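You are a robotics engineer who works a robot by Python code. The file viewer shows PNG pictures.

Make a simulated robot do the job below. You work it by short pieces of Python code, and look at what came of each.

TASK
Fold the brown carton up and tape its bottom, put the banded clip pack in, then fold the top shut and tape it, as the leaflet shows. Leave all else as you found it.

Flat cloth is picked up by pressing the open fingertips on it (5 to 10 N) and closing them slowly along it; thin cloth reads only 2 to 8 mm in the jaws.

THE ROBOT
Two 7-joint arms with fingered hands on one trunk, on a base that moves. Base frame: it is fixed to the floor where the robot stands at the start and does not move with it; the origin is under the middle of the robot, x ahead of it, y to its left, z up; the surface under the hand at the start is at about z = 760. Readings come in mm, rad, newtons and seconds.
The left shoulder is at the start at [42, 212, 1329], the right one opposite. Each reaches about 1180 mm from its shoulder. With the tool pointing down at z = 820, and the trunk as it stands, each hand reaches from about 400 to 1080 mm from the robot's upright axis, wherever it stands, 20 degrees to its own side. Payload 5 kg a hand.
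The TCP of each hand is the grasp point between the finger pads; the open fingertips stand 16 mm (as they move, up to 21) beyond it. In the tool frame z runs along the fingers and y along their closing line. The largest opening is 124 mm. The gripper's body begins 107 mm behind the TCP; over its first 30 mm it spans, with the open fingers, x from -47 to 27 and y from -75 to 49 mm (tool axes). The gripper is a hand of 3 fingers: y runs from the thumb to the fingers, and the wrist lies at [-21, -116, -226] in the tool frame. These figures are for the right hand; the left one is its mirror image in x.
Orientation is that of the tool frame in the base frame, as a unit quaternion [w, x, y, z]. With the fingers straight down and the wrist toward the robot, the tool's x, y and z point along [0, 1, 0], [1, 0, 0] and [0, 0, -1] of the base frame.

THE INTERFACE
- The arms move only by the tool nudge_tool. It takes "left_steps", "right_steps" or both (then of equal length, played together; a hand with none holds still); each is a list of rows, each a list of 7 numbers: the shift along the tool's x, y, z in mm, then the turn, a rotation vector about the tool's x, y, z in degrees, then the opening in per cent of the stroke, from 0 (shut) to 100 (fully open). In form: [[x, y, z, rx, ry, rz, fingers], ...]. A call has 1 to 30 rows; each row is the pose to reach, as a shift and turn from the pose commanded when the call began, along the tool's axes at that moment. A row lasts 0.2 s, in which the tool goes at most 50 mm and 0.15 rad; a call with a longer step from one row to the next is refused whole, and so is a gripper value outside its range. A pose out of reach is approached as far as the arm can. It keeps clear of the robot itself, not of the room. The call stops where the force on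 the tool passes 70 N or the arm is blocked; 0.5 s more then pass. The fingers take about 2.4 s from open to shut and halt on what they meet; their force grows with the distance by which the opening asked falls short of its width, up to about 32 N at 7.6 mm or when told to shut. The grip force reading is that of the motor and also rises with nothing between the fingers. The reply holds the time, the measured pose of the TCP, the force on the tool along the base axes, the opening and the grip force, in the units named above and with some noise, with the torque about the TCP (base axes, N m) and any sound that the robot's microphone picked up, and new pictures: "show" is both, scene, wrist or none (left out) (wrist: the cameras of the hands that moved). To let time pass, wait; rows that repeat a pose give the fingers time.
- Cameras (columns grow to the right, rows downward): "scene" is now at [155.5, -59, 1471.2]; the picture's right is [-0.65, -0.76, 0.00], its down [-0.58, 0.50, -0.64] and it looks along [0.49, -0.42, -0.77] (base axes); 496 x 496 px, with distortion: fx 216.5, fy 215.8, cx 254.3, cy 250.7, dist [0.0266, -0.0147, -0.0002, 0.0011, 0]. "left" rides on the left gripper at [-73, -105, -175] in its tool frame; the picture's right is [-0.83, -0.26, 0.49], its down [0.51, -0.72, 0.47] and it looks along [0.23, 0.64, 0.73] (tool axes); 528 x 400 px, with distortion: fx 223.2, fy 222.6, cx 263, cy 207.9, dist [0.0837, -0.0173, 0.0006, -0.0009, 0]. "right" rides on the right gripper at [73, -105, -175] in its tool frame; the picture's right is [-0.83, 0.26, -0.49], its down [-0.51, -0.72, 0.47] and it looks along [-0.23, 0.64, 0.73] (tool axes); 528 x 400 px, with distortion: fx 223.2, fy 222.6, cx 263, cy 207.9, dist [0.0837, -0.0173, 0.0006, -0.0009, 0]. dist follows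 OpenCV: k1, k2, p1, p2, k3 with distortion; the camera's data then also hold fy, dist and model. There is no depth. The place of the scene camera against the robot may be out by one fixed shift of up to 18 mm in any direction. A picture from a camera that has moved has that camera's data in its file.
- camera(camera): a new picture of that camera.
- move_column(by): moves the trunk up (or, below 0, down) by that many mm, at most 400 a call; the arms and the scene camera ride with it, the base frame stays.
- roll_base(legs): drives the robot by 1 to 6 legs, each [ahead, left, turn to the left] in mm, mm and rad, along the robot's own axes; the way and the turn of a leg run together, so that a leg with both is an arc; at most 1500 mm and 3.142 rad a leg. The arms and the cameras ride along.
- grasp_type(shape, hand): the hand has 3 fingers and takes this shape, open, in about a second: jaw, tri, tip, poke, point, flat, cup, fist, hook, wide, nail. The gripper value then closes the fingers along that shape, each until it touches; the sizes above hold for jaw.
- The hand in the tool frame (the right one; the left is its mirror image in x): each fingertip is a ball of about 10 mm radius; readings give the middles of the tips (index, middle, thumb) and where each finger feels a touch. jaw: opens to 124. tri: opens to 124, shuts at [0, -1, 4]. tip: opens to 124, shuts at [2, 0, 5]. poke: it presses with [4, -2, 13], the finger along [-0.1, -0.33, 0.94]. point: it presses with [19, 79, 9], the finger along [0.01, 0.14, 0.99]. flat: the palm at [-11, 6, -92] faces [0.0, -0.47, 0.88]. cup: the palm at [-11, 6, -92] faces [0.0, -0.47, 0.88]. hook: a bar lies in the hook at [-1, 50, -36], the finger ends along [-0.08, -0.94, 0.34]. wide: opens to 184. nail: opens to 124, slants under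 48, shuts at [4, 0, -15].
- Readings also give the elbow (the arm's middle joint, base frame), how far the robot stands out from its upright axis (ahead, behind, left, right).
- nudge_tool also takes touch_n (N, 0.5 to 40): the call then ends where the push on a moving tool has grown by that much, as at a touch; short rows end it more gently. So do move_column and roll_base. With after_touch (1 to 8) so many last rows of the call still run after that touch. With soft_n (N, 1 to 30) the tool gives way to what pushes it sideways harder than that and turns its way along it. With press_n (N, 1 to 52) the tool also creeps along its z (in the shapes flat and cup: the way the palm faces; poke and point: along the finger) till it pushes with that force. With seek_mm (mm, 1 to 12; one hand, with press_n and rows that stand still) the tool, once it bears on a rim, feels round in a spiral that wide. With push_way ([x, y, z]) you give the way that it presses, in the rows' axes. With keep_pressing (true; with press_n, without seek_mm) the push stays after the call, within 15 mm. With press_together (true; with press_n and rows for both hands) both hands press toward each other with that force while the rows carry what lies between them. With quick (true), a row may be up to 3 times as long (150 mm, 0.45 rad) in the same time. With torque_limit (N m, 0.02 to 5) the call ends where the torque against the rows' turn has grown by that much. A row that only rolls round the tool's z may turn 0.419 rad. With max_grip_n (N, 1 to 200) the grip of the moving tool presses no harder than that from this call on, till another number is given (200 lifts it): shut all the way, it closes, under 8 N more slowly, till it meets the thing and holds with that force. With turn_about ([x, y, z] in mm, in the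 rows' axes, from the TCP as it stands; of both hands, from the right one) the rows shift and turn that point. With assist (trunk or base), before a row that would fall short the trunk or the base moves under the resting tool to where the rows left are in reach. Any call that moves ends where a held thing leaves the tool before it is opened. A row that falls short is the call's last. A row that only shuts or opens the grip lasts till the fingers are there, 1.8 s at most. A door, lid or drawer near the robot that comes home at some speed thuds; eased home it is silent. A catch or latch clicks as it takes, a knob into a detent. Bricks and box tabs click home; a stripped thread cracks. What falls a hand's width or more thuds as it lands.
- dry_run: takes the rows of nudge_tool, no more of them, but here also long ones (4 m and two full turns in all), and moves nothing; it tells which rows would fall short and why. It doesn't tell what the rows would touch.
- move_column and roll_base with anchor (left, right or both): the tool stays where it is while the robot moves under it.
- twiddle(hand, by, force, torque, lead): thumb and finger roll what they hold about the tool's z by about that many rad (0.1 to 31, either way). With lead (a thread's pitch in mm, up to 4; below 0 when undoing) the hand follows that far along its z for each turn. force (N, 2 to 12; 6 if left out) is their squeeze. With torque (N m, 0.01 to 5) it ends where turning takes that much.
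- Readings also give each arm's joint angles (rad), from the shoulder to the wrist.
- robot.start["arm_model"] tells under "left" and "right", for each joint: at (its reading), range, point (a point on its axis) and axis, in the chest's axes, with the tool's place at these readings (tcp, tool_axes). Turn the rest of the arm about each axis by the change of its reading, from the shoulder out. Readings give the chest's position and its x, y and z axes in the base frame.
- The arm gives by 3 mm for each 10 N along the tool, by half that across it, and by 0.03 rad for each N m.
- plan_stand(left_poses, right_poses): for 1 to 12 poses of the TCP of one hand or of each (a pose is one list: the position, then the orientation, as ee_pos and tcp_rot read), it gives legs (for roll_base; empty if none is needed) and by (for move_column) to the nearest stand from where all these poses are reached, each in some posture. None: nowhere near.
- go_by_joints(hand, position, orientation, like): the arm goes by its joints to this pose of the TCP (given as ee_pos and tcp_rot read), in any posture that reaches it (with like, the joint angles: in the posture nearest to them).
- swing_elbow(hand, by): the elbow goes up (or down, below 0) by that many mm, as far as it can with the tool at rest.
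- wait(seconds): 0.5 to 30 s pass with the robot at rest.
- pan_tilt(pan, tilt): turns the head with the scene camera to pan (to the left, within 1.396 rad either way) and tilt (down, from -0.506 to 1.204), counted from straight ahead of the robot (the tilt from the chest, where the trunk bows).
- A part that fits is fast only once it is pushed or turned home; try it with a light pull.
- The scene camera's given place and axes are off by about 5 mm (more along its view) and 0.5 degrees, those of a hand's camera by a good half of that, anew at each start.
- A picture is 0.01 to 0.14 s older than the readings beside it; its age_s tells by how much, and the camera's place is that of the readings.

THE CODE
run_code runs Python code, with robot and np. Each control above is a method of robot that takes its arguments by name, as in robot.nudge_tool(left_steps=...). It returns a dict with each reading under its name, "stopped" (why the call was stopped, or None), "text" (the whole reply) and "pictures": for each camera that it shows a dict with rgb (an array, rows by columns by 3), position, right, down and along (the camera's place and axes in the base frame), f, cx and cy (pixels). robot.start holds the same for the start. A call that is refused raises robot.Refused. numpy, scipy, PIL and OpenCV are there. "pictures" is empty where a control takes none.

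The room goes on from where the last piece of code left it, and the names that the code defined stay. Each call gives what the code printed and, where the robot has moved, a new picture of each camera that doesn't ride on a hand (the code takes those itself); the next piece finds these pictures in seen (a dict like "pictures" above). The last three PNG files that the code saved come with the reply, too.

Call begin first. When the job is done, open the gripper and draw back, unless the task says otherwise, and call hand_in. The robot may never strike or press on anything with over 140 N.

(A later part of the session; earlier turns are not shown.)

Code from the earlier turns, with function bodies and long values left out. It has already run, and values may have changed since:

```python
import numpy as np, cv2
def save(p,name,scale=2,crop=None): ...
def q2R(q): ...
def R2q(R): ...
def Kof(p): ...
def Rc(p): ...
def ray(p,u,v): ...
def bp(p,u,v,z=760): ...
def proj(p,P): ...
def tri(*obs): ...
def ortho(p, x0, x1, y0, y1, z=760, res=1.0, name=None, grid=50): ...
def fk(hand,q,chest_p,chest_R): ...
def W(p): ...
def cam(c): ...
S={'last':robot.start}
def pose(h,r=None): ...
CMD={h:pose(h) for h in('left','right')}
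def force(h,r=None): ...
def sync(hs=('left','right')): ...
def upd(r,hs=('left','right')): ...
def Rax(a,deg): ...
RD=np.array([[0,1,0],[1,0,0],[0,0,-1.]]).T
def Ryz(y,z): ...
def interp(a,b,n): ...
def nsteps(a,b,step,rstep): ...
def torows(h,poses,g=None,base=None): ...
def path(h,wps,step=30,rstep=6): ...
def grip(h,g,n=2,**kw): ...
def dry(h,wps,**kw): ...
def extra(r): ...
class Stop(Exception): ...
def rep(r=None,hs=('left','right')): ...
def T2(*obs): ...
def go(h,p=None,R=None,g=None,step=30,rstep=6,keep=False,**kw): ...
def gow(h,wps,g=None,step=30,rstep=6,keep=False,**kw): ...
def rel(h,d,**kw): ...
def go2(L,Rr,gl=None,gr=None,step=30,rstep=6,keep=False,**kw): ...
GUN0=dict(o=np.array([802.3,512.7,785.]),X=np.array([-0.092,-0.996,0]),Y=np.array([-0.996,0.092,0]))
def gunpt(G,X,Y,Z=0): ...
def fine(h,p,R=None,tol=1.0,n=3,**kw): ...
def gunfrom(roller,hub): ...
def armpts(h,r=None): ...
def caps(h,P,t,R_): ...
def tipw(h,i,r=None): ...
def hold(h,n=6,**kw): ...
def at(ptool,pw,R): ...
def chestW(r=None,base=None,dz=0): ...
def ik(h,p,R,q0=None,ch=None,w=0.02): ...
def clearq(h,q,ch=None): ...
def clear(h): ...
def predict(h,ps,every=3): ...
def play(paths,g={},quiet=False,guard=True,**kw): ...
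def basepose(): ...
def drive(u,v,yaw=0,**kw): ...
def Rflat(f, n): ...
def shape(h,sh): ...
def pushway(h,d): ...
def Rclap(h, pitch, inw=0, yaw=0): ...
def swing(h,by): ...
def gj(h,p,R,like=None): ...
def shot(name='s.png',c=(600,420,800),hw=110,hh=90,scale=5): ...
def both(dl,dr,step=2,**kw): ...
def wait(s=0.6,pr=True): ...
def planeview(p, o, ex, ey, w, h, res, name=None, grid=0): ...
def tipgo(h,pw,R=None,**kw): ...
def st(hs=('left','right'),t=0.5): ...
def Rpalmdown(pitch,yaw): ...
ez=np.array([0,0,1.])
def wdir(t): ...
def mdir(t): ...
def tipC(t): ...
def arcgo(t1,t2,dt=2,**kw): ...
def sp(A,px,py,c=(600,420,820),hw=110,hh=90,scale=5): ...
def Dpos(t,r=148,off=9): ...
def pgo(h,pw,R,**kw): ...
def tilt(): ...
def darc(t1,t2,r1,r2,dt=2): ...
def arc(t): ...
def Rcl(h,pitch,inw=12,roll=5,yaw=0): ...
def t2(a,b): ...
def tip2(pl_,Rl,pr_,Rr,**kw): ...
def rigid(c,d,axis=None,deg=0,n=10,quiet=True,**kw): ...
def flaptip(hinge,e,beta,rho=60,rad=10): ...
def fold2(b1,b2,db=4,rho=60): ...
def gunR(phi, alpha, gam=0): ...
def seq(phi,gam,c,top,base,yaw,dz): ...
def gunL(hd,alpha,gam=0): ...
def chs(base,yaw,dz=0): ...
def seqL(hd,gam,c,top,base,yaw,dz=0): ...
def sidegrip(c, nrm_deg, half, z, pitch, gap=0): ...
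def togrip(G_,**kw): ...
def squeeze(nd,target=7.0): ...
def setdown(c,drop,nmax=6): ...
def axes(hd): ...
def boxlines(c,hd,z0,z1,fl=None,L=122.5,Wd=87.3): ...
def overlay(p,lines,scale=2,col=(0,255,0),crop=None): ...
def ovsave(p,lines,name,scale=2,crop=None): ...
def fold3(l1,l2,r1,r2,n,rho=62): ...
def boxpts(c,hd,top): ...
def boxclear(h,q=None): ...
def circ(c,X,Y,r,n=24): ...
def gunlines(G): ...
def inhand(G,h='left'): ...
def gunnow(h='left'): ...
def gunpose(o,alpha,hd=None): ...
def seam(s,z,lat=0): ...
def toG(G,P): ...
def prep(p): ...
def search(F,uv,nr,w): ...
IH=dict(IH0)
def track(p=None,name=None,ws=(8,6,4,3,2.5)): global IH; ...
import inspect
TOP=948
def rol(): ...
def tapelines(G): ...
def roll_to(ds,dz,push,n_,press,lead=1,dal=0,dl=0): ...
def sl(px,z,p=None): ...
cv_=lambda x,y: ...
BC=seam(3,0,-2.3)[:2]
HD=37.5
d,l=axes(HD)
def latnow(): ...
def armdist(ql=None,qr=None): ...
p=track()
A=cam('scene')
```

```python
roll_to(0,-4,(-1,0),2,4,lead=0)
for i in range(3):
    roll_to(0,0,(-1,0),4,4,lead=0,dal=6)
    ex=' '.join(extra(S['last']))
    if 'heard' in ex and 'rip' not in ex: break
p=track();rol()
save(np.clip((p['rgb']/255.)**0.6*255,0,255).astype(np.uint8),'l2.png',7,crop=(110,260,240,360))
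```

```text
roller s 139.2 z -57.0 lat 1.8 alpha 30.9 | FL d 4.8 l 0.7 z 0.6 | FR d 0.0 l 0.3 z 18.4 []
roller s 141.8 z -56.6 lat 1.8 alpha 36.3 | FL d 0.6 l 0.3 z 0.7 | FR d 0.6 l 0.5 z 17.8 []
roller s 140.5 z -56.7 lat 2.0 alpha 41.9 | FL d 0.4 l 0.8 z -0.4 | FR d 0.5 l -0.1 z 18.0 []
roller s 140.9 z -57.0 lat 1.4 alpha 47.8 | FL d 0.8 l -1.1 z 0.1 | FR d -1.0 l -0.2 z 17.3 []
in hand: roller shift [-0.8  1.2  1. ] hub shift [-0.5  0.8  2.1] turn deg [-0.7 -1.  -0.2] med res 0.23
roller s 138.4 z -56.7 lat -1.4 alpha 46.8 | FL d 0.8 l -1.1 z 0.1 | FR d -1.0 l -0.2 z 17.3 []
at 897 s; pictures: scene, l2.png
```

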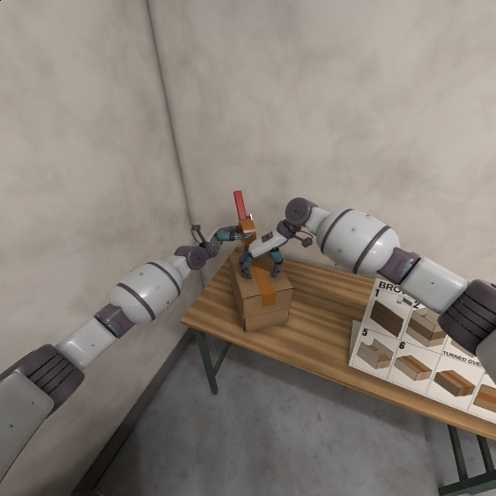

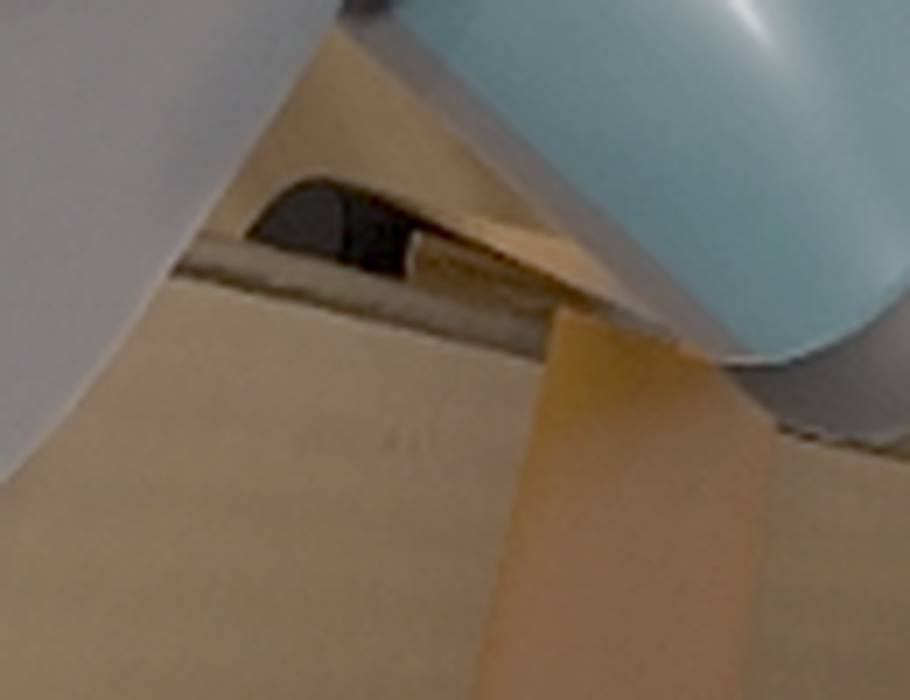

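```python
def heard(): return [e for e in extra(S['last']) if 'heard' in e]
roll_to(0,0,(-1,0),4,4,lead=2)
for i in range(3):
    roll_to(-1,0,(-1,0),5,4,lead=0,dal=5)
    if heard(): break
p=track();rol()
save(np.clip((p['rgb']/255.)**0.6*255,0,255).astype(np.uint8),'l2.png',4,crop=(80,180,330,400))
A=cam('scene');save(A,'s.png',5,crop=(150,170,330,350))
```

```text
roller s 137.4 z -56.6 lat -0.8 alpha 47.0 | FL d 2.1 l -0.1 z 0.8 | FR d 0.5 l 0.6 z 18.1 ['heard: snap']
roller s 139.4 z -55.7 lat -2.2 alpha 52.1 | FL d 1.0 l -0.9 z 0.0 | FR d 0.2 l 0.7 z 18.2 []
roller s 143.3 z -55.8 lat -1.6 alpha 57.4 | FL d 3.4 l 0.1 z 2.3 | FR d -0.3 l 0.0 z 18.7 []
roller s 147.9 z -53.8 lat -1.0 alpha 62.4 | FL d 3.7 l -0.2 z 3.2 | FR d 0.8 l -0.3 z 18.3 []
in hand: roller shift [0.1 0.5 0. ] hub shift [-0.2  1.   1.9] turn deg [-0.6 -1.4  0.2] med res 0.22
roller s 148.8 z -53.4 lat 0.0 alpha 62.8 | FL d 3.7 l -0.2 z 3.2 | FR d 0.8 l -0.3 z 18.3 []
at 902 s; pictures: scene, l2.png, s.png
```

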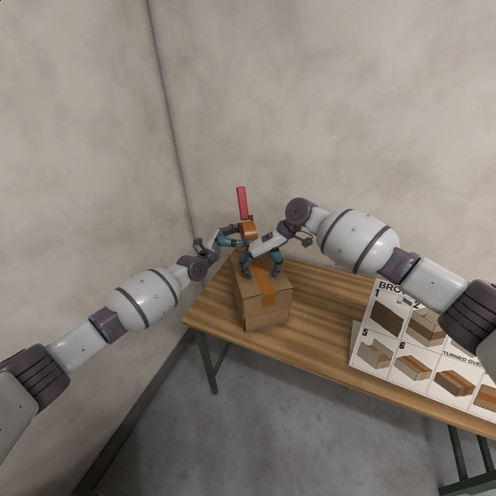

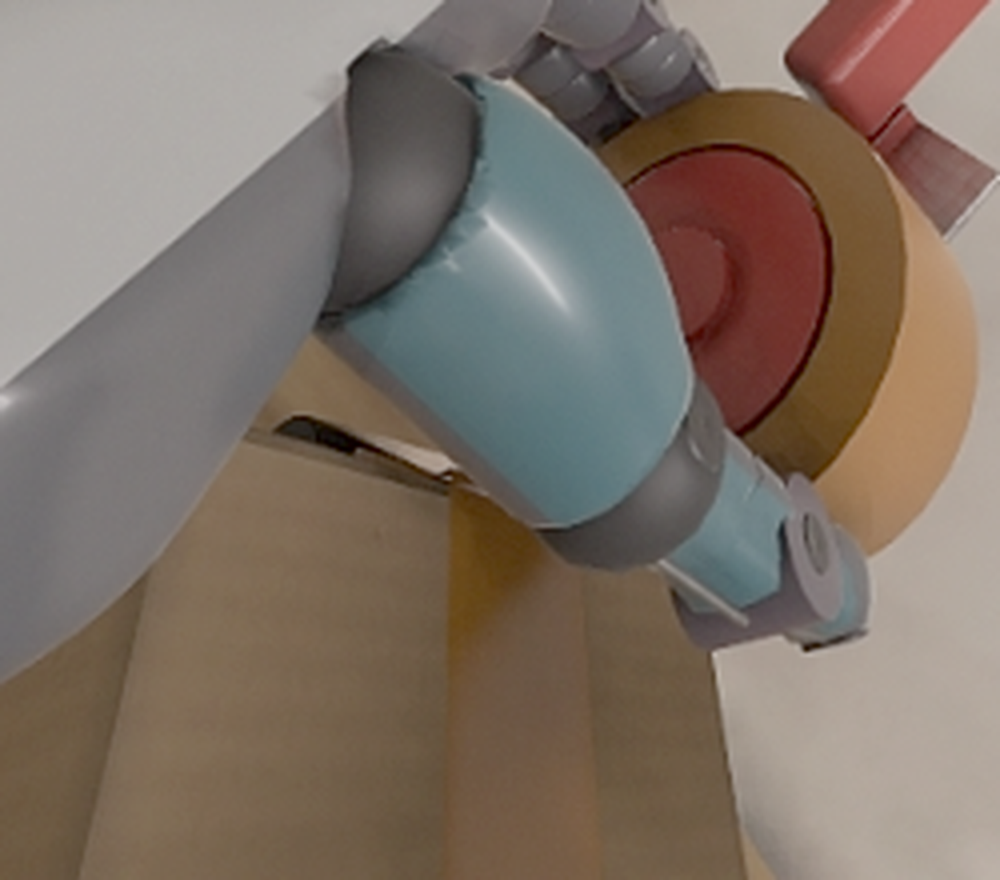

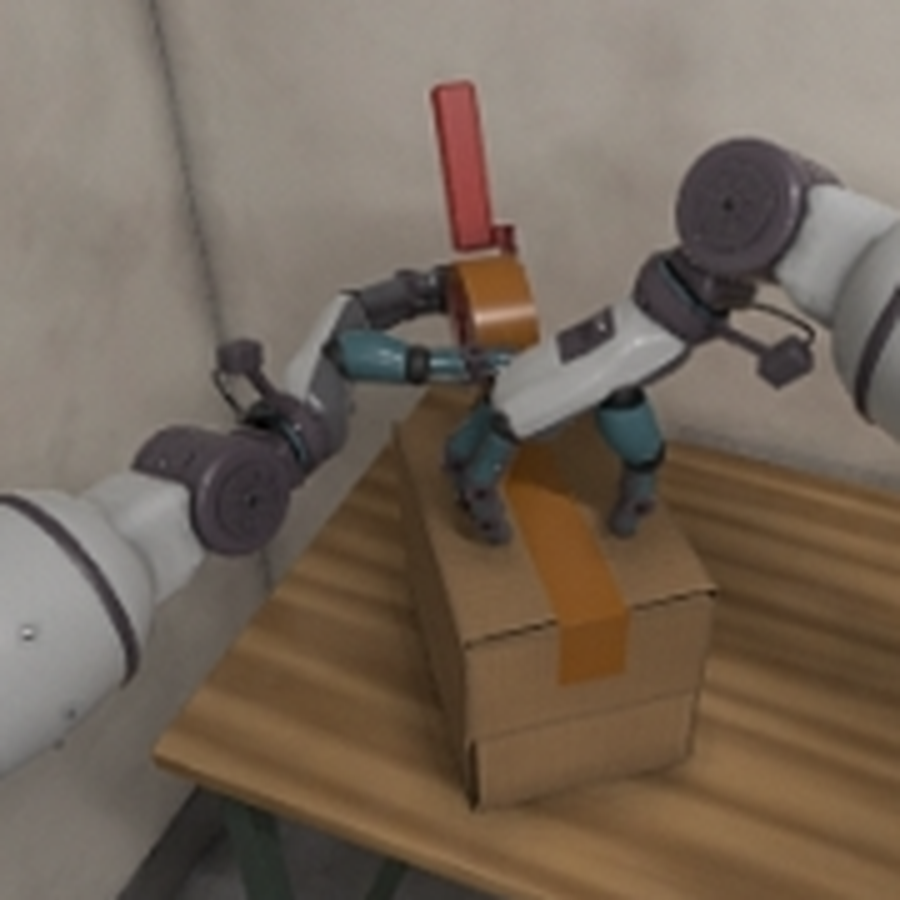

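```python
sync(['left'])
play({'left':path('left',[gunpose(seam(170,-50),58)],6,3)},quiet=True);rol()
play({'left':path('left',[gunpose(seam(205,-25),45)],12,3)},quiet=True);rol()
p=track();rol()
save(np.clip((p['rgb']/255.)**0.6*255,0,255).astype(np.uint8),'l2.png',4,crop=(80,180,330,400))
_=planeview(p,seam(126,10,-100),l,-ez,200,130,0.3,'w.png',grid=10)
```

```text
roller s 168.3 z -52.7 lat 0.8 alpha 57.5 | FL d -0.9 l 0.0 z -0.8 | FR d -0.3 l 0.0 z 17.6 []
roller s 203.2 z -28.6 lat -0.8 alpha 44.3 | FL d -1.2 l 0.3 z -0.9 | FR d -0.1 l -0.6 z 18.2 []
in hand: roller shift [-0.3  0.3  0.7] hub shift [-0.7  1.   2.3] turn deg [-0.7 -1.3  0.4] med res 0.24
roller s 203.1 z -28.9 lat -1.5 alpha 44.4 | FL d -1.2 l 0.3 z -0.9 | FR d -0.1 l -0.6 z 18.2 []
at 905 s; pictures: scene, l2.png, w.png
```

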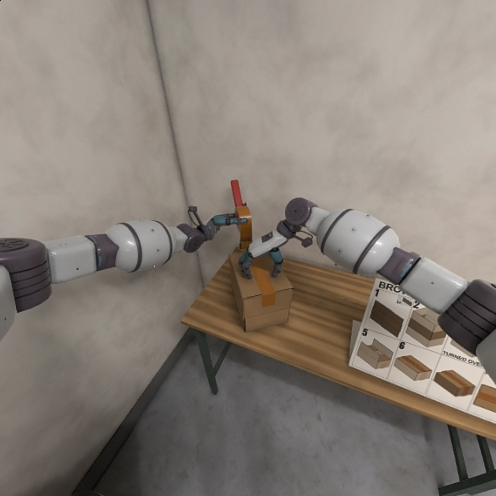

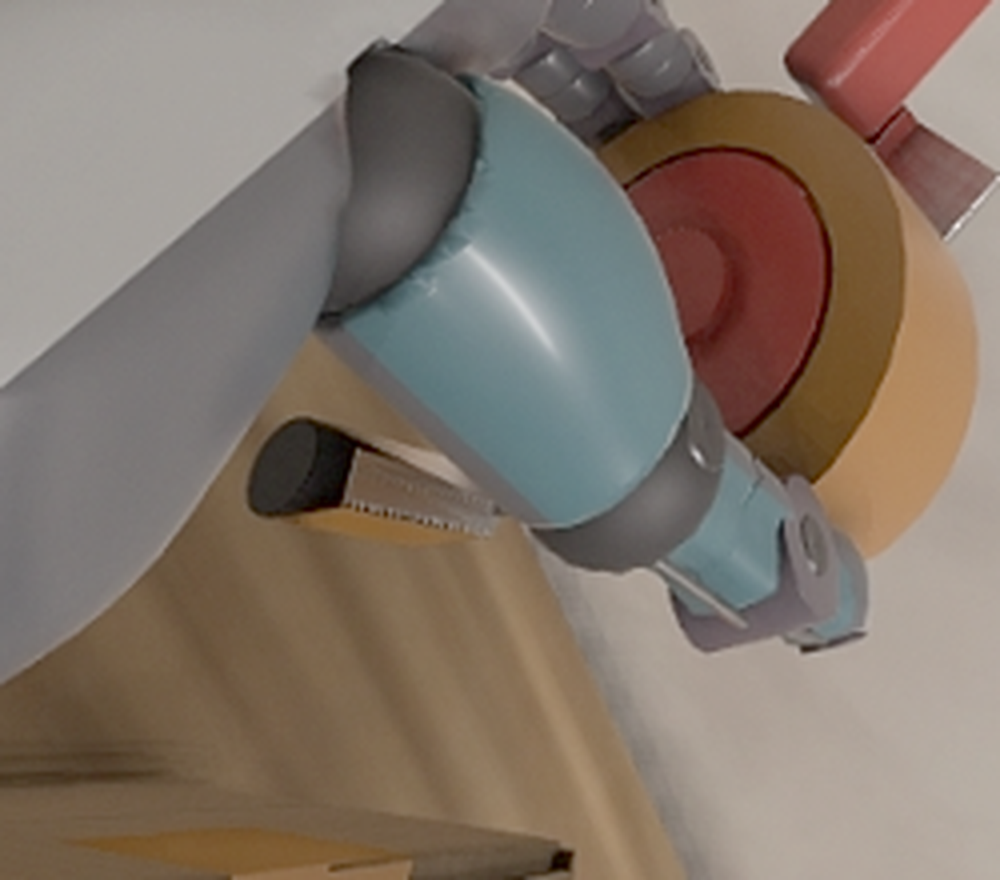

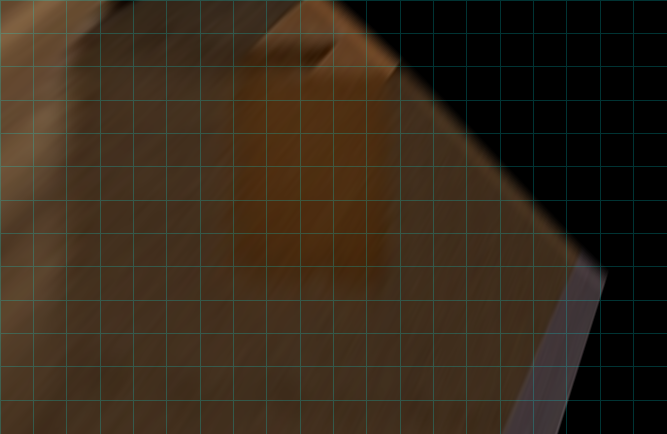

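```python
print(clear('left'))
sync();p0,R0=CMD['right']
try: go('right',p0+15*ez,step=5,quiet=True)
except Stop as e: print(e)
sync(['right'])
play({'right':path('right',[(p0+60*ez,R0),(seam(-20,150,-230),Rax('z',85)@RD)],30,6)},quiet=True)
sync(['left'])
play({'left':path('left',[gunpose(seam(190,110),45)],25,5)},quiet=True);rol()
print(clear('left'),clear('right'))
B=cam('right');save(B,'r.png',2)
A=cam('scene');save(A,'s.png',5,crop=(150,170,330,350))
print(GUN0)
```

```text
{'leaf': 561, 'wall': 217, 'lwall': 151, 'table': 231, 'elbow': array([ 115.,  749., 1219.])}
R p [541.9 406.5 968.9] y [-0.37  0.93  0.  ] z [-0.  0. -1.] F [ 0.6 -0.7  0.4] T [ 0.   -0.02  0.01] w 75.3 g 0.0 q [ 1.46  0.42 -1.18  1.36  1.65 -1.25 -0.9 ]
  >> left_touch: [[-8.1, 47.9, 5.6], [14.0, 49.1, 6.0], [0.5, -55.3, -10.0]] | stopped in row 3 (right hand): the held thing left the tool; the commanded pose is now the measured one
stopped in row 3 (right hand): the held thing left the tool; the commanded pose is now the measured one
roller s 189.2 z 112.1 lat -0.9 alpha 44.9 | FL d 0.9 l -0.4 z -0.3 | FR d 0.6 l 0.0 z -1.5 []
{'leaf': 567, 'wall': 229, 'lwall': 126, 'table': 372, 'elbow': array([  80.,  774., 1220.])} {'leaf': 181, 'wall': 171, 'lwall': 705, 'table': 409, 'elbow': array([ 378., -166., 1234.])}
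{'o': array([802.3, 512.7, 785. ]), 'X': array([-0.092, -0.996,  0.   ]), 'Y': array([-0.996,  0.092,  0.   ])}
at 912 s; pictures: scene, r.png, s.png
```

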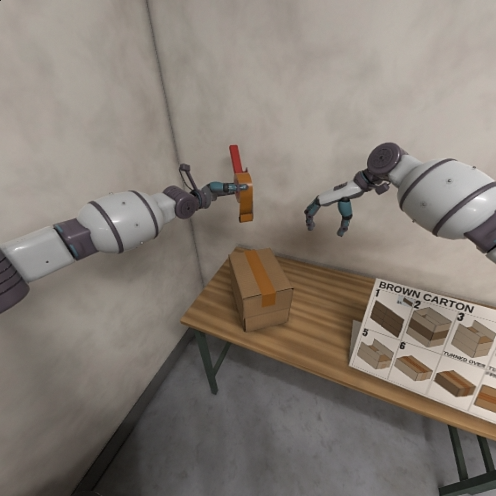

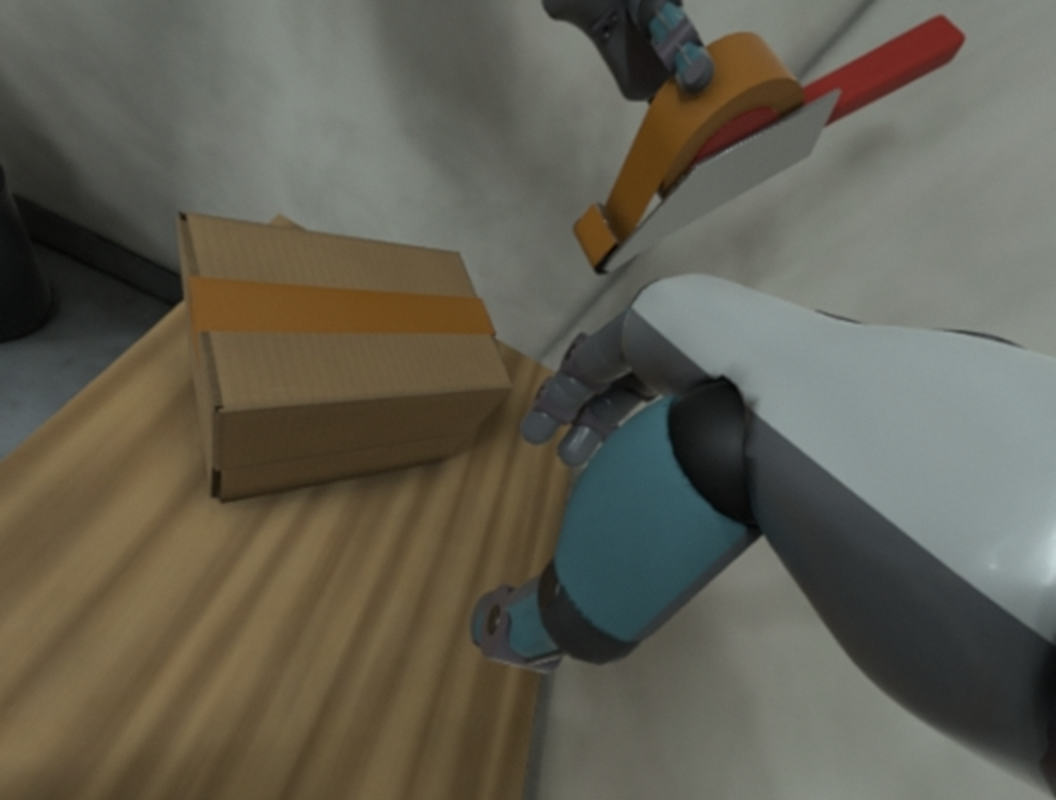

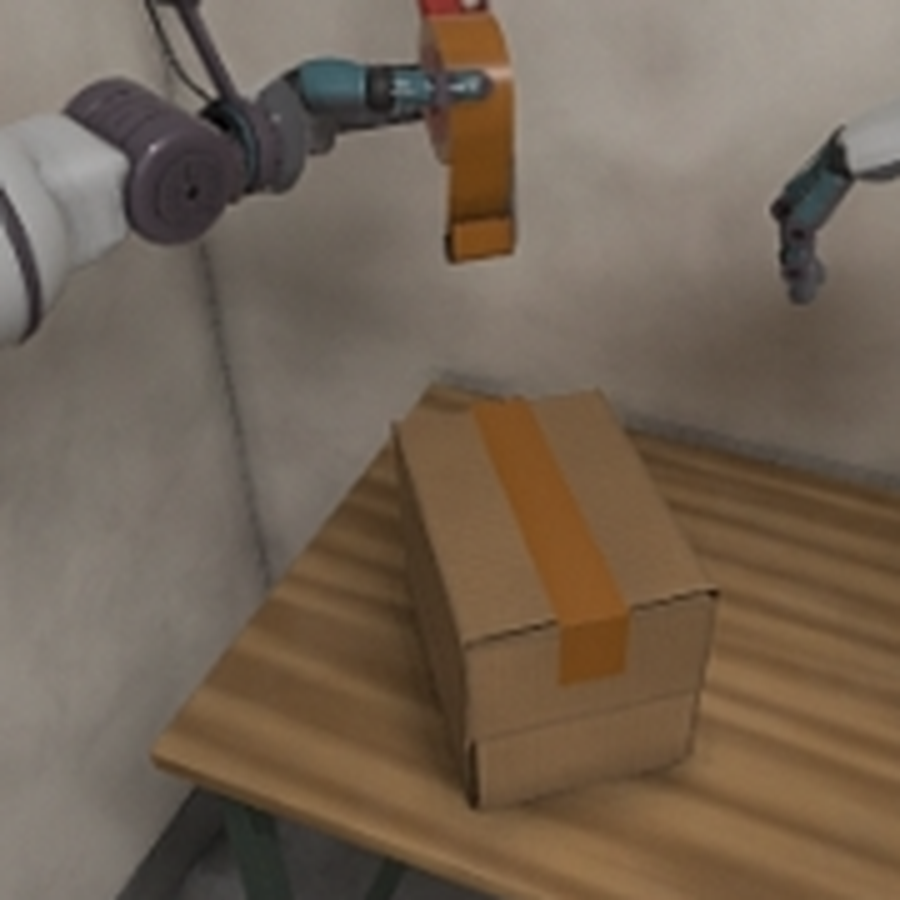

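```python
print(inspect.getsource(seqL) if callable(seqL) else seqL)
def flatpose(G):
    Gm=np.stack([G['X'],G['Y'],np.cross(G['X'],G['Y'])],1)
    Hm=np.stack([IH['X'],IH['Y'],np.cross(IH['X'],IH['Y'])],1);R=Gm@Hm.T
    u_,_,v_=np.linalg.svd(R);R=u_@v_
    return G['o']-R@IH['o'],R
GP=dict(o=GUN0['o']+[70,-190,0],X=GUN0['X'],Y=GUN0['Y'])
print(gunpt(GP,103.6,61.7),flatpose(GP))
qL0=[0.9,0.5,-0.7,1.4,0.5,-0.3,0.5]
for base,yaw in(((-162,170),15),((-60,120),10),((-60,100),25),((-100,50),30),((-50,50),30),((-120,120),25),((-160,0),30),((-200,50),25)):
    ch=chs(base,yaw-np.degrees(basepose()[1]))
    q,e,ea=ik('left',*flatpose(GP),qL0,ch);print(base,yaw,'park',round(e),q.round(2),clearq('left',q,ch))
    for h in('left','right'):
        q=np.array([0.5,0.4,-0.5,1.8,0,0,0]);
        for pitch,z in((94,896),(50,960),(4,960),(4,812)):
            G_=sidegrip(BC,HD+90,87.5,z,pitch);q,e,ea=ik(h,*G_[h],q,ch)
            if pitch in(94,4): print('    ',h,pitch,z,round(e),q.round(2),{k:v for k,v in clearq(h,q,ch).items() if k in('leaf','lwall','table')})
```

```text
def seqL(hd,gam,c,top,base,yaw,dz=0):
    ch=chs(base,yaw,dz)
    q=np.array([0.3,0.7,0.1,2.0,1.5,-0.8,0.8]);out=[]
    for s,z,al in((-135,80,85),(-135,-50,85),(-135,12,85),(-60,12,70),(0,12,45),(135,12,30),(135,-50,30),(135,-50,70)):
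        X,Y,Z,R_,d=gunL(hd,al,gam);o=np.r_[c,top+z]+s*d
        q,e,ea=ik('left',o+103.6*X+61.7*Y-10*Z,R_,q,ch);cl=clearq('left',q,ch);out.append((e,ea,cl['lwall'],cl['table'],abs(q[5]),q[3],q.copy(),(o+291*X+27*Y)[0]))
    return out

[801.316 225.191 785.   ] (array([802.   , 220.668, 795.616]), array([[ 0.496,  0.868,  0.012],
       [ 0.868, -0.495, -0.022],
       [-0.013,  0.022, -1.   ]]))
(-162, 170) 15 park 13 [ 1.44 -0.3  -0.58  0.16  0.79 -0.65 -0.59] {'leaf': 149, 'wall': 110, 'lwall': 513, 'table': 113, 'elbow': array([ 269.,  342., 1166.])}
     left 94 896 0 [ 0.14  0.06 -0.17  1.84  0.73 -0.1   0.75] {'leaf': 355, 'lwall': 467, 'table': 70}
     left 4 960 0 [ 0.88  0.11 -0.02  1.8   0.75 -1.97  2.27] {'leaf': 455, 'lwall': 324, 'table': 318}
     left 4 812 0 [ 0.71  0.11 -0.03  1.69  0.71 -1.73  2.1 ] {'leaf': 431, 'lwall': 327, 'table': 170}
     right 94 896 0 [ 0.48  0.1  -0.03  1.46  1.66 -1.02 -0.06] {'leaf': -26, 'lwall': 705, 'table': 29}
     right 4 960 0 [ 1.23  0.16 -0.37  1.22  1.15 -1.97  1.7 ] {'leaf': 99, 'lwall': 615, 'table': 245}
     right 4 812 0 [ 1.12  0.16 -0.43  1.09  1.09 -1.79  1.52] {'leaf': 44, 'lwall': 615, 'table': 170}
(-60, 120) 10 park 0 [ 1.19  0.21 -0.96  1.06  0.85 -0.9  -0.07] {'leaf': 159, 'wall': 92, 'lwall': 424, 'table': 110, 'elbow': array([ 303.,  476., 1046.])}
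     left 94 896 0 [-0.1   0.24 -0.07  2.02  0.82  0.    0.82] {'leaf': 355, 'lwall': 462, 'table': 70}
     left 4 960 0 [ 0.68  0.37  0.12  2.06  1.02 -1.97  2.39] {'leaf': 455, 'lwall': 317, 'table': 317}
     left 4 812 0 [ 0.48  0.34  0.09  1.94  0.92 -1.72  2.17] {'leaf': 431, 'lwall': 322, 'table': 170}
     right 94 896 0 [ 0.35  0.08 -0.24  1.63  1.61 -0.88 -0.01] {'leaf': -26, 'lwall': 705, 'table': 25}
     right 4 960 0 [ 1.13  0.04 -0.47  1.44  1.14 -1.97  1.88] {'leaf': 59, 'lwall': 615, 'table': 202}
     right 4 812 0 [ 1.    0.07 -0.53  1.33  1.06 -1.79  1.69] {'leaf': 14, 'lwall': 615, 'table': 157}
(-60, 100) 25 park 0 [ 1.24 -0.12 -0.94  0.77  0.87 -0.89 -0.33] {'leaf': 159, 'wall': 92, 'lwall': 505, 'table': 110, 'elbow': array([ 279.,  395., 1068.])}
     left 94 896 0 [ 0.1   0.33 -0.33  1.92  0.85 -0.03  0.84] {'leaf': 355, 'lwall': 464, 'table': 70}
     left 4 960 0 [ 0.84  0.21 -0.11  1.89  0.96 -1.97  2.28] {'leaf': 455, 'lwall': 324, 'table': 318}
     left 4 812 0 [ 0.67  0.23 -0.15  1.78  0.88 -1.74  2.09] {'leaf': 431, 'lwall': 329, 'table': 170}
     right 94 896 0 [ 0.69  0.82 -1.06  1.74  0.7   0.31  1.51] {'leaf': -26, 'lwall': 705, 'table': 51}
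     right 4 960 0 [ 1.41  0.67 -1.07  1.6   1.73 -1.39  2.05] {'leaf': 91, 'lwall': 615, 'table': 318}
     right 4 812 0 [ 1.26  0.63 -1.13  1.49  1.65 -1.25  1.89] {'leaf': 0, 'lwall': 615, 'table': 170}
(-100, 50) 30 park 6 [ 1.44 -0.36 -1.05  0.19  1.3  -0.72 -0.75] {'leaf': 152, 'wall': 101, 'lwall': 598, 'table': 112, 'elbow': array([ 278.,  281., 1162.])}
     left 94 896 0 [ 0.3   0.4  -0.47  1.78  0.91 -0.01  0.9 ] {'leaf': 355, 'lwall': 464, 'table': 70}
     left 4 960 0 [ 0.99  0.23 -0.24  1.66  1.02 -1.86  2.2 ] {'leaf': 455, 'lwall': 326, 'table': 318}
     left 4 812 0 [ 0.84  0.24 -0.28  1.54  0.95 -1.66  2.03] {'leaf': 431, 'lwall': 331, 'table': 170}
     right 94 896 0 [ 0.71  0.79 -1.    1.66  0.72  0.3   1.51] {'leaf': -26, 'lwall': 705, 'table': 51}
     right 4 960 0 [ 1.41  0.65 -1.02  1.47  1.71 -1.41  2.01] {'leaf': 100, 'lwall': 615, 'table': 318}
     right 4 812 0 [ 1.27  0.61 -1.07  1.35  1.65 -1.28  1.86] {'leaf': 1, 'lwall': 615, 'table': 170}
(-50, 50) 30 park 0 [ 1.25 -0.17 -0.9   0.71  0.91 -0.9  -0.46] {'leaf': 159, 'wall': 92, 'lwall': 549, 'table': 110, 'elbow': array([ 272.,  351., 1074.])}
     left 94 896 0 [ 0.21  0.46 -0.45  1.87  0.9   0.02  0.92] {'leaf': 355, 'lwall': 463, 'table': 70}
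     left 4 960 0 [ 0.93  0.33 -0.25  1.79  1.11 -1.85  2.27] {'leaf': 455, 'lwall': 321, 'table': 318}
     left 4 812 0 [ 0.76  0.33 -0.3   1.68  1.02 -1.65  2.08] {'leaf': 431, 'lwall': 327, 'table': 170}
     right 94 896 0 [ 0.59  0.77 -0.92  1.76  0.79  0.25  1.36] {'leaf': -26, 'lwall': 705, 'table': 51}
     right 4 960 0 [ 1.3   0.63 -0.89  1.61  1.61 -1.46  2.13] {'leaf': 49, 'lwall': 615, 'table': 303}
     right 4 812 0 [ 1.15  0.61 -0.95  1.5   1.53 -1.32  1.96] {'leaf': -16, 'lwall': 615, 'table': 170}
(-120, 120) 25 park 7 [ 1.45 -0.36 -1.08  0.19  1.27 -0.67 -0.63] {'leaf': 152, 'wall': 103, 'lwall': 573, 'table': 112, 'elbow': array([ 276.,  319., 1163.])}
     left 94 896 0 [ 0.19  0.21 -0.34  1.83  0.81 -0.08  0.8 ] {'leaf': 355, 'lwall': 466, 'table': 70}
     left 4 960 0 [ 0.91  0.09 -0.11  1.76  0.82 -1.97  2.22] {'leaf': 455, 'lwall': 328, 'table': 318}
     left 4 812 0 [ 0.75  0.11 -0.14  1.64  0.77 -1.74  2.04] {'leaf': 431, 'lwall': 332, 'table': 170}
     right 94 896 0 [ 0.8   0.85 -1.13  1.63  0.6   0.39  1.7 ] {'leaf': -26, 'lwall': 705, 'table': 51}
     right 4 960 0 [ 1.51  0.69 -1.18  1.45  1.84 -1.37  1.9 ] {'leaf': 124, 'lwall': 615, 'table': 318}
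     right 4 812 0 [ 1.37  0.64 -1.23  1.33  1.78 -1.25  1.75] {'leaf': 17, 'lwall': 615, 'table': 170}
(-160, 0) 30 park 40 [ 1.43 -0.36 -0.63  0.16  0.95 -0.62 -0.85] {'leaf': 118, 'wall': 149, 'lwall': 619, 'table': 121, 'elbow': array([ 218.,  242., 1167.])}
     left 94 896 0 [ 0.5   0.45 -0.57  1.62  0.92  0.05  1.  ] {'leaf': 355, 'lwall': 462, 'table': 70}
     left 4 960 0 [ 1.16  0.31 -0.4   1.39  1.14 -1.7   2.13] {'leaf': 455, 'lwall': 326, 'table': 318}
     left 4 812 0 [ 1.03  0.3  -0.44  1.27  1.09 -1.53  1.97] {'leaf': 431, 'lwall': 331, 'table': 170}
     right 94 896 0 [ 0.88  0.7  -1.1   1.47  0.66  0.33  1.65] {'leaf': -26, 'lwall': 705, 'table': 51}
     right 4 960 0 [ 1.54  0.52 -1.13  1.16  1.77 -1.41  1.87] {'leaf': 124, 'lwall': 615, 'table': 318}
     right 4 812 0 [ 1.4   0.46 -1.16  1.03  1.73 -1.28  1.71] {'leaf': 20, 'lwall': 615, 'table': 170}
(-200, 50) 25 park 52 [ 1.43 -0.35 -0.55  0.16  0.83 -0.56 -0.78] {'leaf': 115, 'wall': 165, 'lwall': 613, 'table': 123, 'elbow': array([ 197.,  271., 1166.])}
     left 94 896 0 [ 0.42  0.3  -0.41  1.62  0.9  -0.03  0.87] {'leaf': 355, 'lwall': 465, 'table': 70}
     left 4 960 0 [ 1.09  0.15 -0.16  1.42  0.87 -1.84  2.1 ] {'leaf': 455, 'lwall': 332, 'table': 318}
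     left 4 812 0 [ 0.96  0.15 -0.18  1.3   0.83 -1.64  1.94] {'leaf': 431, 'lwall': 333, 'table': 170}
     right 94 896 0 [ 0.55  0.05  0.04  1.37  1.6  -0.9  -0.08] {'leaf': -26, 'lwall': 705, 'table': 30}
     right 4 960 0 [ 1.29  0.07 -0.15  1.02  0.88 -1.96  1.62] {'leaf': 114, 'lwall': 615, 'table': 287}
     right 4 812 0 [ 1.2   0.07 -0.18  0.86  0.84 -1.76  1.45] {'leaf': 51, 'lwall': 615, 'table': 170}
at 912 s; pictures: none, as the robot has not moved
```

```python
def evalgrip(c,hd,seq,base,yaw,verbose=True):
    ch=chs(base,yaw-np.degrees(basepose()[1]));out=[]
    for h in('left','right'):
        sg=1 if h=='left' else -1
        q=np.array([0.5,0.75,-1.0,1.8,0.7,0.2,1.3]);res=[]
        for pitch,z in seq:
            G_=sidegrip(c,hd+90,87.5,z,pitch,gap=10);q,e,ea=ik(h,*G_[h],q,ch);c_=clearq(h,q,ch);res.append((e,c_['leaf'],c_['table'],c_['lwall'],abs(q[5]),q[3]))
        res=np.array(res);out.append(f"{h[0]} e{res[:,0].max():.0f} leaf{res[:,1].min():.0f} tab{res[:,2].min():.0f} lw{res[:,3].min():.0f} q6 {res[:,4].max():.2f} q4 {res[:,5].max():.2f}")
    print(np.round(c),hd,base,yaw,' | '.join(out))
for base,yaw in(((-100,170),15),((-130,230),15),((-160,170),20)):
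    for pitch in(30,45,60): evalgrip(BC,HD,[(pitch,896)],base,yaw)
    for c,hd in(((560,470),15),((560,470),22),((560,500),25),((560,440),10)):
        evalgrip(c,hd,[(94,882),(70,930),(45,960),(20,950),(4,900),(4,812)],base,yaw)
```

```text
[574. 430.] 37.5 (-100, 170) 15 l e0 leaf422 tab229 lw149 q6 1.12 q4 2.19 | r e0 leaf41 tab229 lw669 q6 1.07 q4 1.73
[574. 430.] 37.5 (-100, 170) 15 l e0 leaf405 tab200 lw246 q6 1.09 q4 2.25 | r e0 leaf40 tab200 lw689 q6 0.80 q4 1.83
[574. 430.] 37.5 (-100, 170) 15 l e0 leaf390 tab165 lw371 q6 0.88 q4 2.24 | r e0 leaf31 tab165 lw703 q6 0.53 q4 1.85
[560 470] 15 (-100, 170) 15 l e0 leaf477 tab56 lw90 q6 1.45 q4 2.12 | r e0 leaf76 tab37 lw606 q6 1.84 q4 2.14
[560 470] 22 (-100, 170) 15 l e0 leaf456 tab56 lw156 q6 1.58 q4 2.20 | r e0 leaf41 tab29 lw603 q6 1.62 q4 2.08
[560 500] 25 (-100, 170) 15 l e0 leaf475 tab56 lw158 q6 1.59 q4 2.19 | r e0 leaf45 tab31 lw570 q6 1.57 q4 2.02
[560 440] 10 (-100, 170) 15 l e0 leaf463 tab54 lw73 q6 1.38 q4 2.09 | r e3 leaf68 tab45 lw637 q6 0.73 q4 2.18
[574. 430.] 37.5 (-130, 230) 15 l e0 leaf422 tab229 lw149 q6 1.24 q4 2.15 | r e0 leaf48 tab229 lw669 q6 1.11 q4 1.69
[574. 430.] 37.5 (-130, 230) 15 l e0 leaf405 tab200 lw252 q6 1.18 q4 2.21 | r e0 leaf48 tab200 lw689 q6 0.84 q4 1.78
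[574. 430.] 37.5 (-130, 230) 15 l e0 leaf390 tab165 lw372 q6 0.92 q4 2.19 | r e0 leaf31 tab165 lw703 q6 0.63 q4 1.80
[560 470] 15 (-130, 230) 15 l e0 leaf477 tab56 lw83 q6 1.52 q4 2.12 | r e0 leaf73 tab37 lw606 q6 1.70 q4 2.13
[560 470] 22 (-130, 230) 15 l e0 leaf456 tab56 lw175 q6 1.70 q4 2.19 | r e0 leaf48 tab37 lw603 q6 1.50 q4 2.06
[560 500] 25 (-130, 230) 15 l e0 leaf475 tab56 lw178 q6 1.72 q4 2.19 | r e0 leaf56 tab37 lw570 q6 1.45 q4 2.00
[560 440] 10 (-130, 230) 15 l e0 leaf463 tab54 lw57 q6 1.45 q4 2.09 | r e0 leaf74 tab45 lw637 q6 1.81 q4 2.20
[574. 430.] 37.5 (-160, 170) 20 l e0 leaf422 tab229 lw183 q6 1.14 q4 2.00 | r e0 leaf46 tab229 lw669 q6 1.09 q4 1.61
[574. 430.] 37.5 (-160, 170) 20 l e0 leaf405 tab200 lw260 q6 1.08 q4 2.08 | r e0 leaf46 tab200 lw689 q6 0.82 q4 1.72
[574. 430.] 37.5 (-160, 170) 20 l e0 leaf390 tab165 lw364 q6 0.88 q4 2.08 | r e0 leaf31 tab165 lw703 q6 0.58 q4 1.74
[560 470] 15 (-160, 170) 20 l e0 leaf477 tab56 lw96 q6 1.38 q4 1.94 | r e0 leaf78 tab37 lw606 q6 1.76 q4 2.05
[560 470] 22 (-160, 170) 20 l e0 leaf456 tab56 lw172 q6 1.55 q4 2.02 | r e0 leaf50 tab33 lw603 q6 1.56 q4 1.99
[560 500] 25 (-160, 170) 20 l e0 leaf475 tab56 lw176 q6 1.58 q4 2.02 | r e0 leaf58 tab35 lw570 q6 1.50 q4 1.92
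[560 440] 10 (-160, 170) 20 l e0 leaf463 tab54 lw79 q6 1.30 q4 1.91 | r e4 leaf80 tab45 lw637 q6 0.67 q4 2.10
at 912 s; pictures: none, as the robot has not moved
```

```python
sync()
go('right',[480,-80,1220],Rax('z',40)@RD,g=100,quiet=True)
pG,RG=flatpose(GP)
go('left',[610,470,1180],quiet=True)
go('left',[600,330,1120],RG,step=15,rstep=4)
track();print(clear('left'),clear('right'),armdist())
if clear('left')['lwall']<150: swing('left',-100)
A=cam('scene');save(A,'s.png',2)
```

```text
L p [ 596.7  328.4 1120.6] y [ 0.87 -0.5   0.02] z [ 0.01 -0.02 -1.  ] F [-0.   0.1 -4.3] T [0.01 0.02 0.01] w 99.9 g 32.2 q [ 2.04  0.53 -1.77  1.63  1.48 -0.82  0.4 ]
  >> left_touch: [[-8.4, 48.7, 5.3], [14.1, 48.3, 6.4], [-0.7, -57.1, -13.2]]
in hand: roller shift [-0.8  2.   0.7] hub shift [-0.8  2.   2.9] turn deg [-1.  -1.8 -0. ] med res 0.02
{'leaf': 314, 'wall': 297, 'lwall': 196, 'table': 435, 'elbow': array([ 176.,  704., 1391.])} {'leaf': 286, 'wall': 408, 'lwall': 921, 'table': 535, 'elbow': array([ 101., -469., 1334.])} 293
at 924 s; pictures: scene, s.png
```

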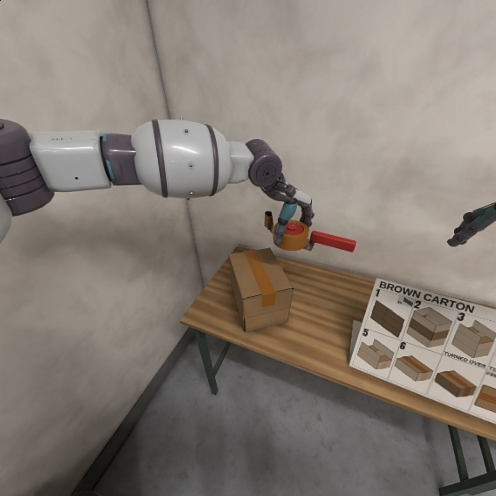

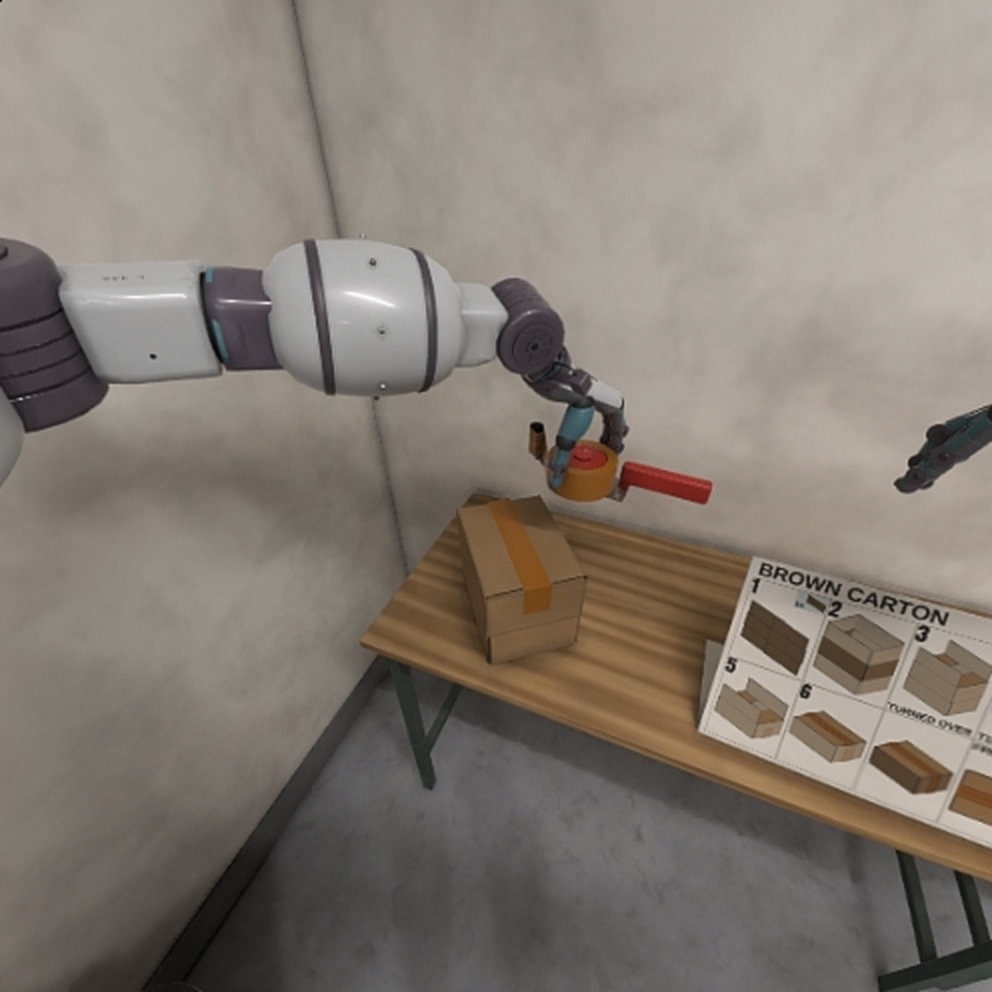

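```python
print(S['last'].get('stands out') or [k for k in S['last'] if 'out' in k])
drive(-60,140,10)
pG,RG=flatpose(GP)
go('left',[pG[0]-15,pG[1],1080],RG,quiet=True)
ps=path('left',[(pG+[0,0,120],RG),(pG+[0,0,22],RG)],20,5)
q=ik('left',pG,RG)[0];print(boxclear('left',q),clearq('left',q))
play({'left':ps});print(boxclear('left'),clear('left'))
p=track();ovsave(p,gunlines(GP),'l.png',2)
A=cam('scene');save(A,'s.png',2)
```

```text
[860.0, 260.0, 509.0, 769.0]
base [-67. 142.] 10.4 None ['left_touch: [[-7.8, 47.3, 5.4], [14.0, 48.1, 5.9], [-0.9, -57.0, -14.0]]', 'stops so far: 6, the hardest at 83 N']
34 {'leaf': 161, 'wall': 91, 'lwall': 373, 'table': 110, 'elbow': array([ 372.,  527., 1199.])}
L p [803.5 223.1 819.9] y [ 0.86 -0.5   0.03] z [ 0.02 -0.03 -1.  ] F [-0.   1.9 -3.8] T [ 0.05  0.02 -0.01] w 100.7 g 31.6 q [ 1.65  0.28 -1.85  1.11  1.35 -0.5   0.29]
  >> left_touch: [[-8.7, 47.9, 5.7], [14.1, 47.1, 6.0], [-1.4, -57.1, -13.7]]
51 {'leaf': 157, 'wall': 92, 'lwall': 364, 'table': 132, 'elbow': array([ 372.,  536., 1212.])}
in hand: roller shift [-0.6  1.1  0. ] hub shift [-1.1  1.9  3. ] turn deg [-1.  -2.3  0.4] med res 0.22
at 931 s; pictures: scene, l.png, s.png
```

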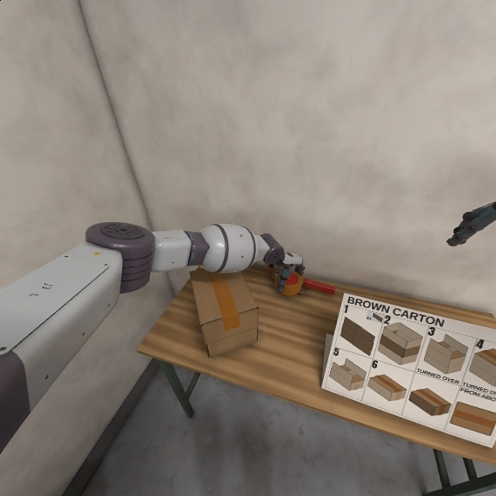

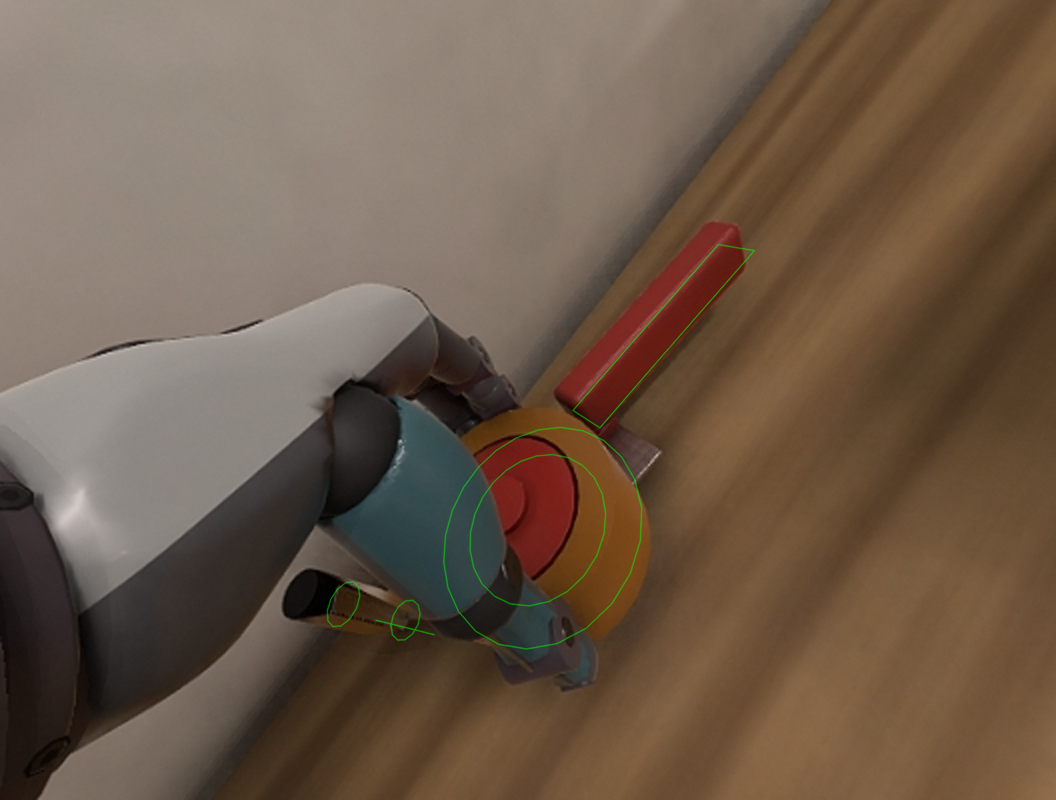

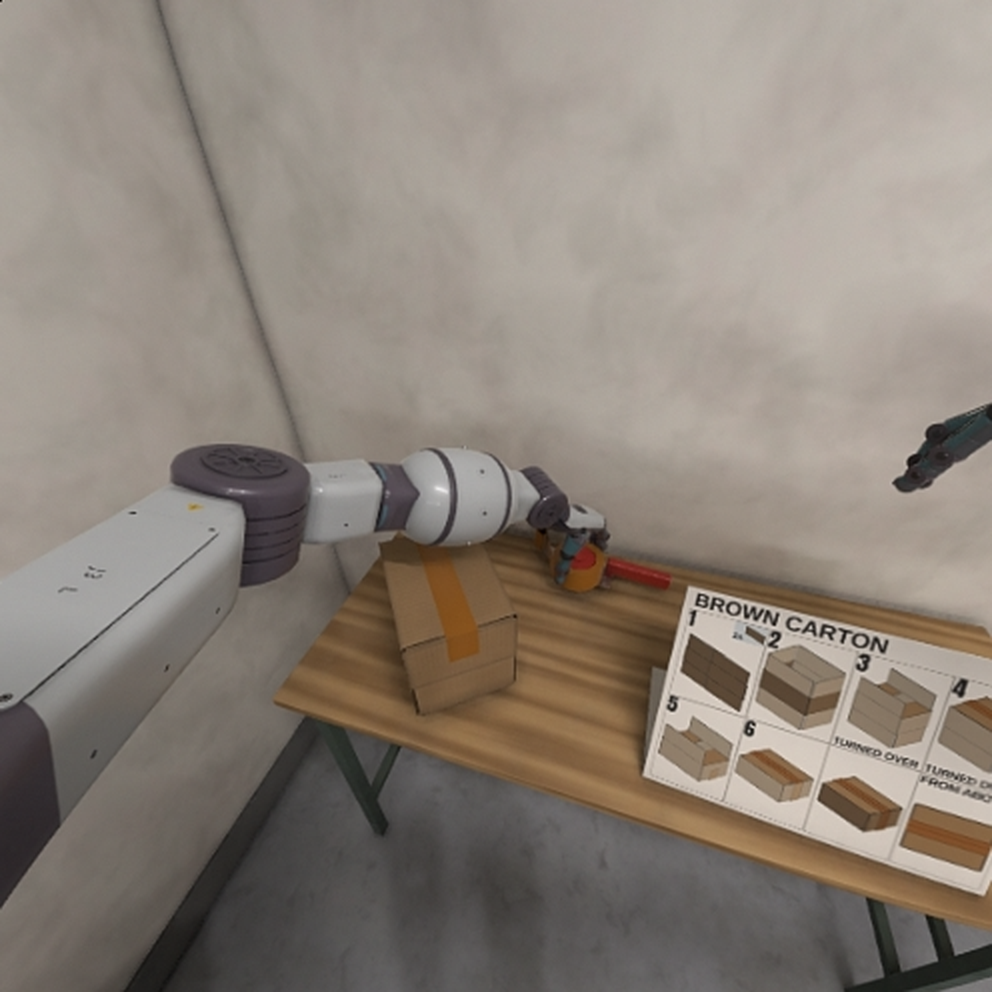

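```python
GABLE=False
pG,RG=flatpose(GP)
go('left',pG+[0,0,-6],RG,step=3,touch_n=4.5);wait(0.5)
p=track();GPARK=gunnow();PARKPOSE=pose('left');IHP=dict(IH);print(GPARK,gunpt(GPARK,103.6,61.7))
grip('left',100,n=8)
sync(['left']);p0,R0=CMD['left']
go('left',p0+[0,0,60],step=8,quiet=True)
p=cam('left');ovsave(p,gunlines(GPARK),'l.png',2)
go('left',p0+[-60,30,280],quiet=True);print(clear('left'))
```

```text
L p [800.7 221.  800.1] y [ 0.87 -0.5   0.03] z [ 0.02 -0.04 -1.  ] F [-0.2 -0.1 -2.5] T [ 0.02  0.01 -0.05] w 100.5 g 32.0 q [ 1.62  0.26 -1.86  1.08  1.34 -0.48  0.3 ]
  >> left_touch: [[-8.2, 48.3, 5.3], [14.0, 46.8, 5.8], [-0.9, -56.4, -13.3]] | stopped in row 9 (left hand): the force on the tool changed by as much as was asked; the commanded pose now lies on the row's line, as far along as the tool got
L p [800.8 221.3 800.2] y [ 0.87 -0.49  0.03] z [ 0.02 -0.04 -1.  ] F [ 0.1  0.5 -1.7] T [-0.09 -0.07  0.01] w 100.5 g 32.2 q [ 1.62  0.26 -1.86  1.08  1.34 -0.48  0.3 ]
R p [ 559.3 -163.4 1220.4] y [ 0.82  0.57 -0.01] z [-0.01 -0.   -1.  ] F [ 0.1 -0.4 -0.5] T [ 0.02 -0.01 -0.02] w 121.0 g 0.0 q [ 1.52  1.54 -0.93  2.13  1.61 -1.18  0.18]
  >> left_touch: [[-7.7, 48.1, 4.7], [14.5, 47.8, 6.0], [-1.2, -57.5, -14.1]]
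in hand: roller shift [-0.5  1.   0.9] hub shift [-1.1  1.9  3.1] turn deg [-1.  -1.8  0.5] med res 0.23
{'o': array([870.513, 323.503, 788.384]), 'X': array([-0.095, -0.996,  0.004]), 'Y': array([-0.996,  0.095, -0.002])} [799.296 226.201 788.715]
L p [802.4 220.5 799.3] y [ 0.87 -0.5   0.03] z [ 0.02 -0.04 -1.  ] F [ 0.2 -0.8  0.4] T [0.02 0.01 0.04] w 122.4 g 0.1 q [ 1.62  0.26 -1.85  1.07  1.34 -0.48  0.29]
{'leaf': 255, 'wall': 154, 'lwall': 263, 'table': 394, 'elbow': array([ 329.,  637., 1367.])}
at 942 s; pictures: scene, l.png
```

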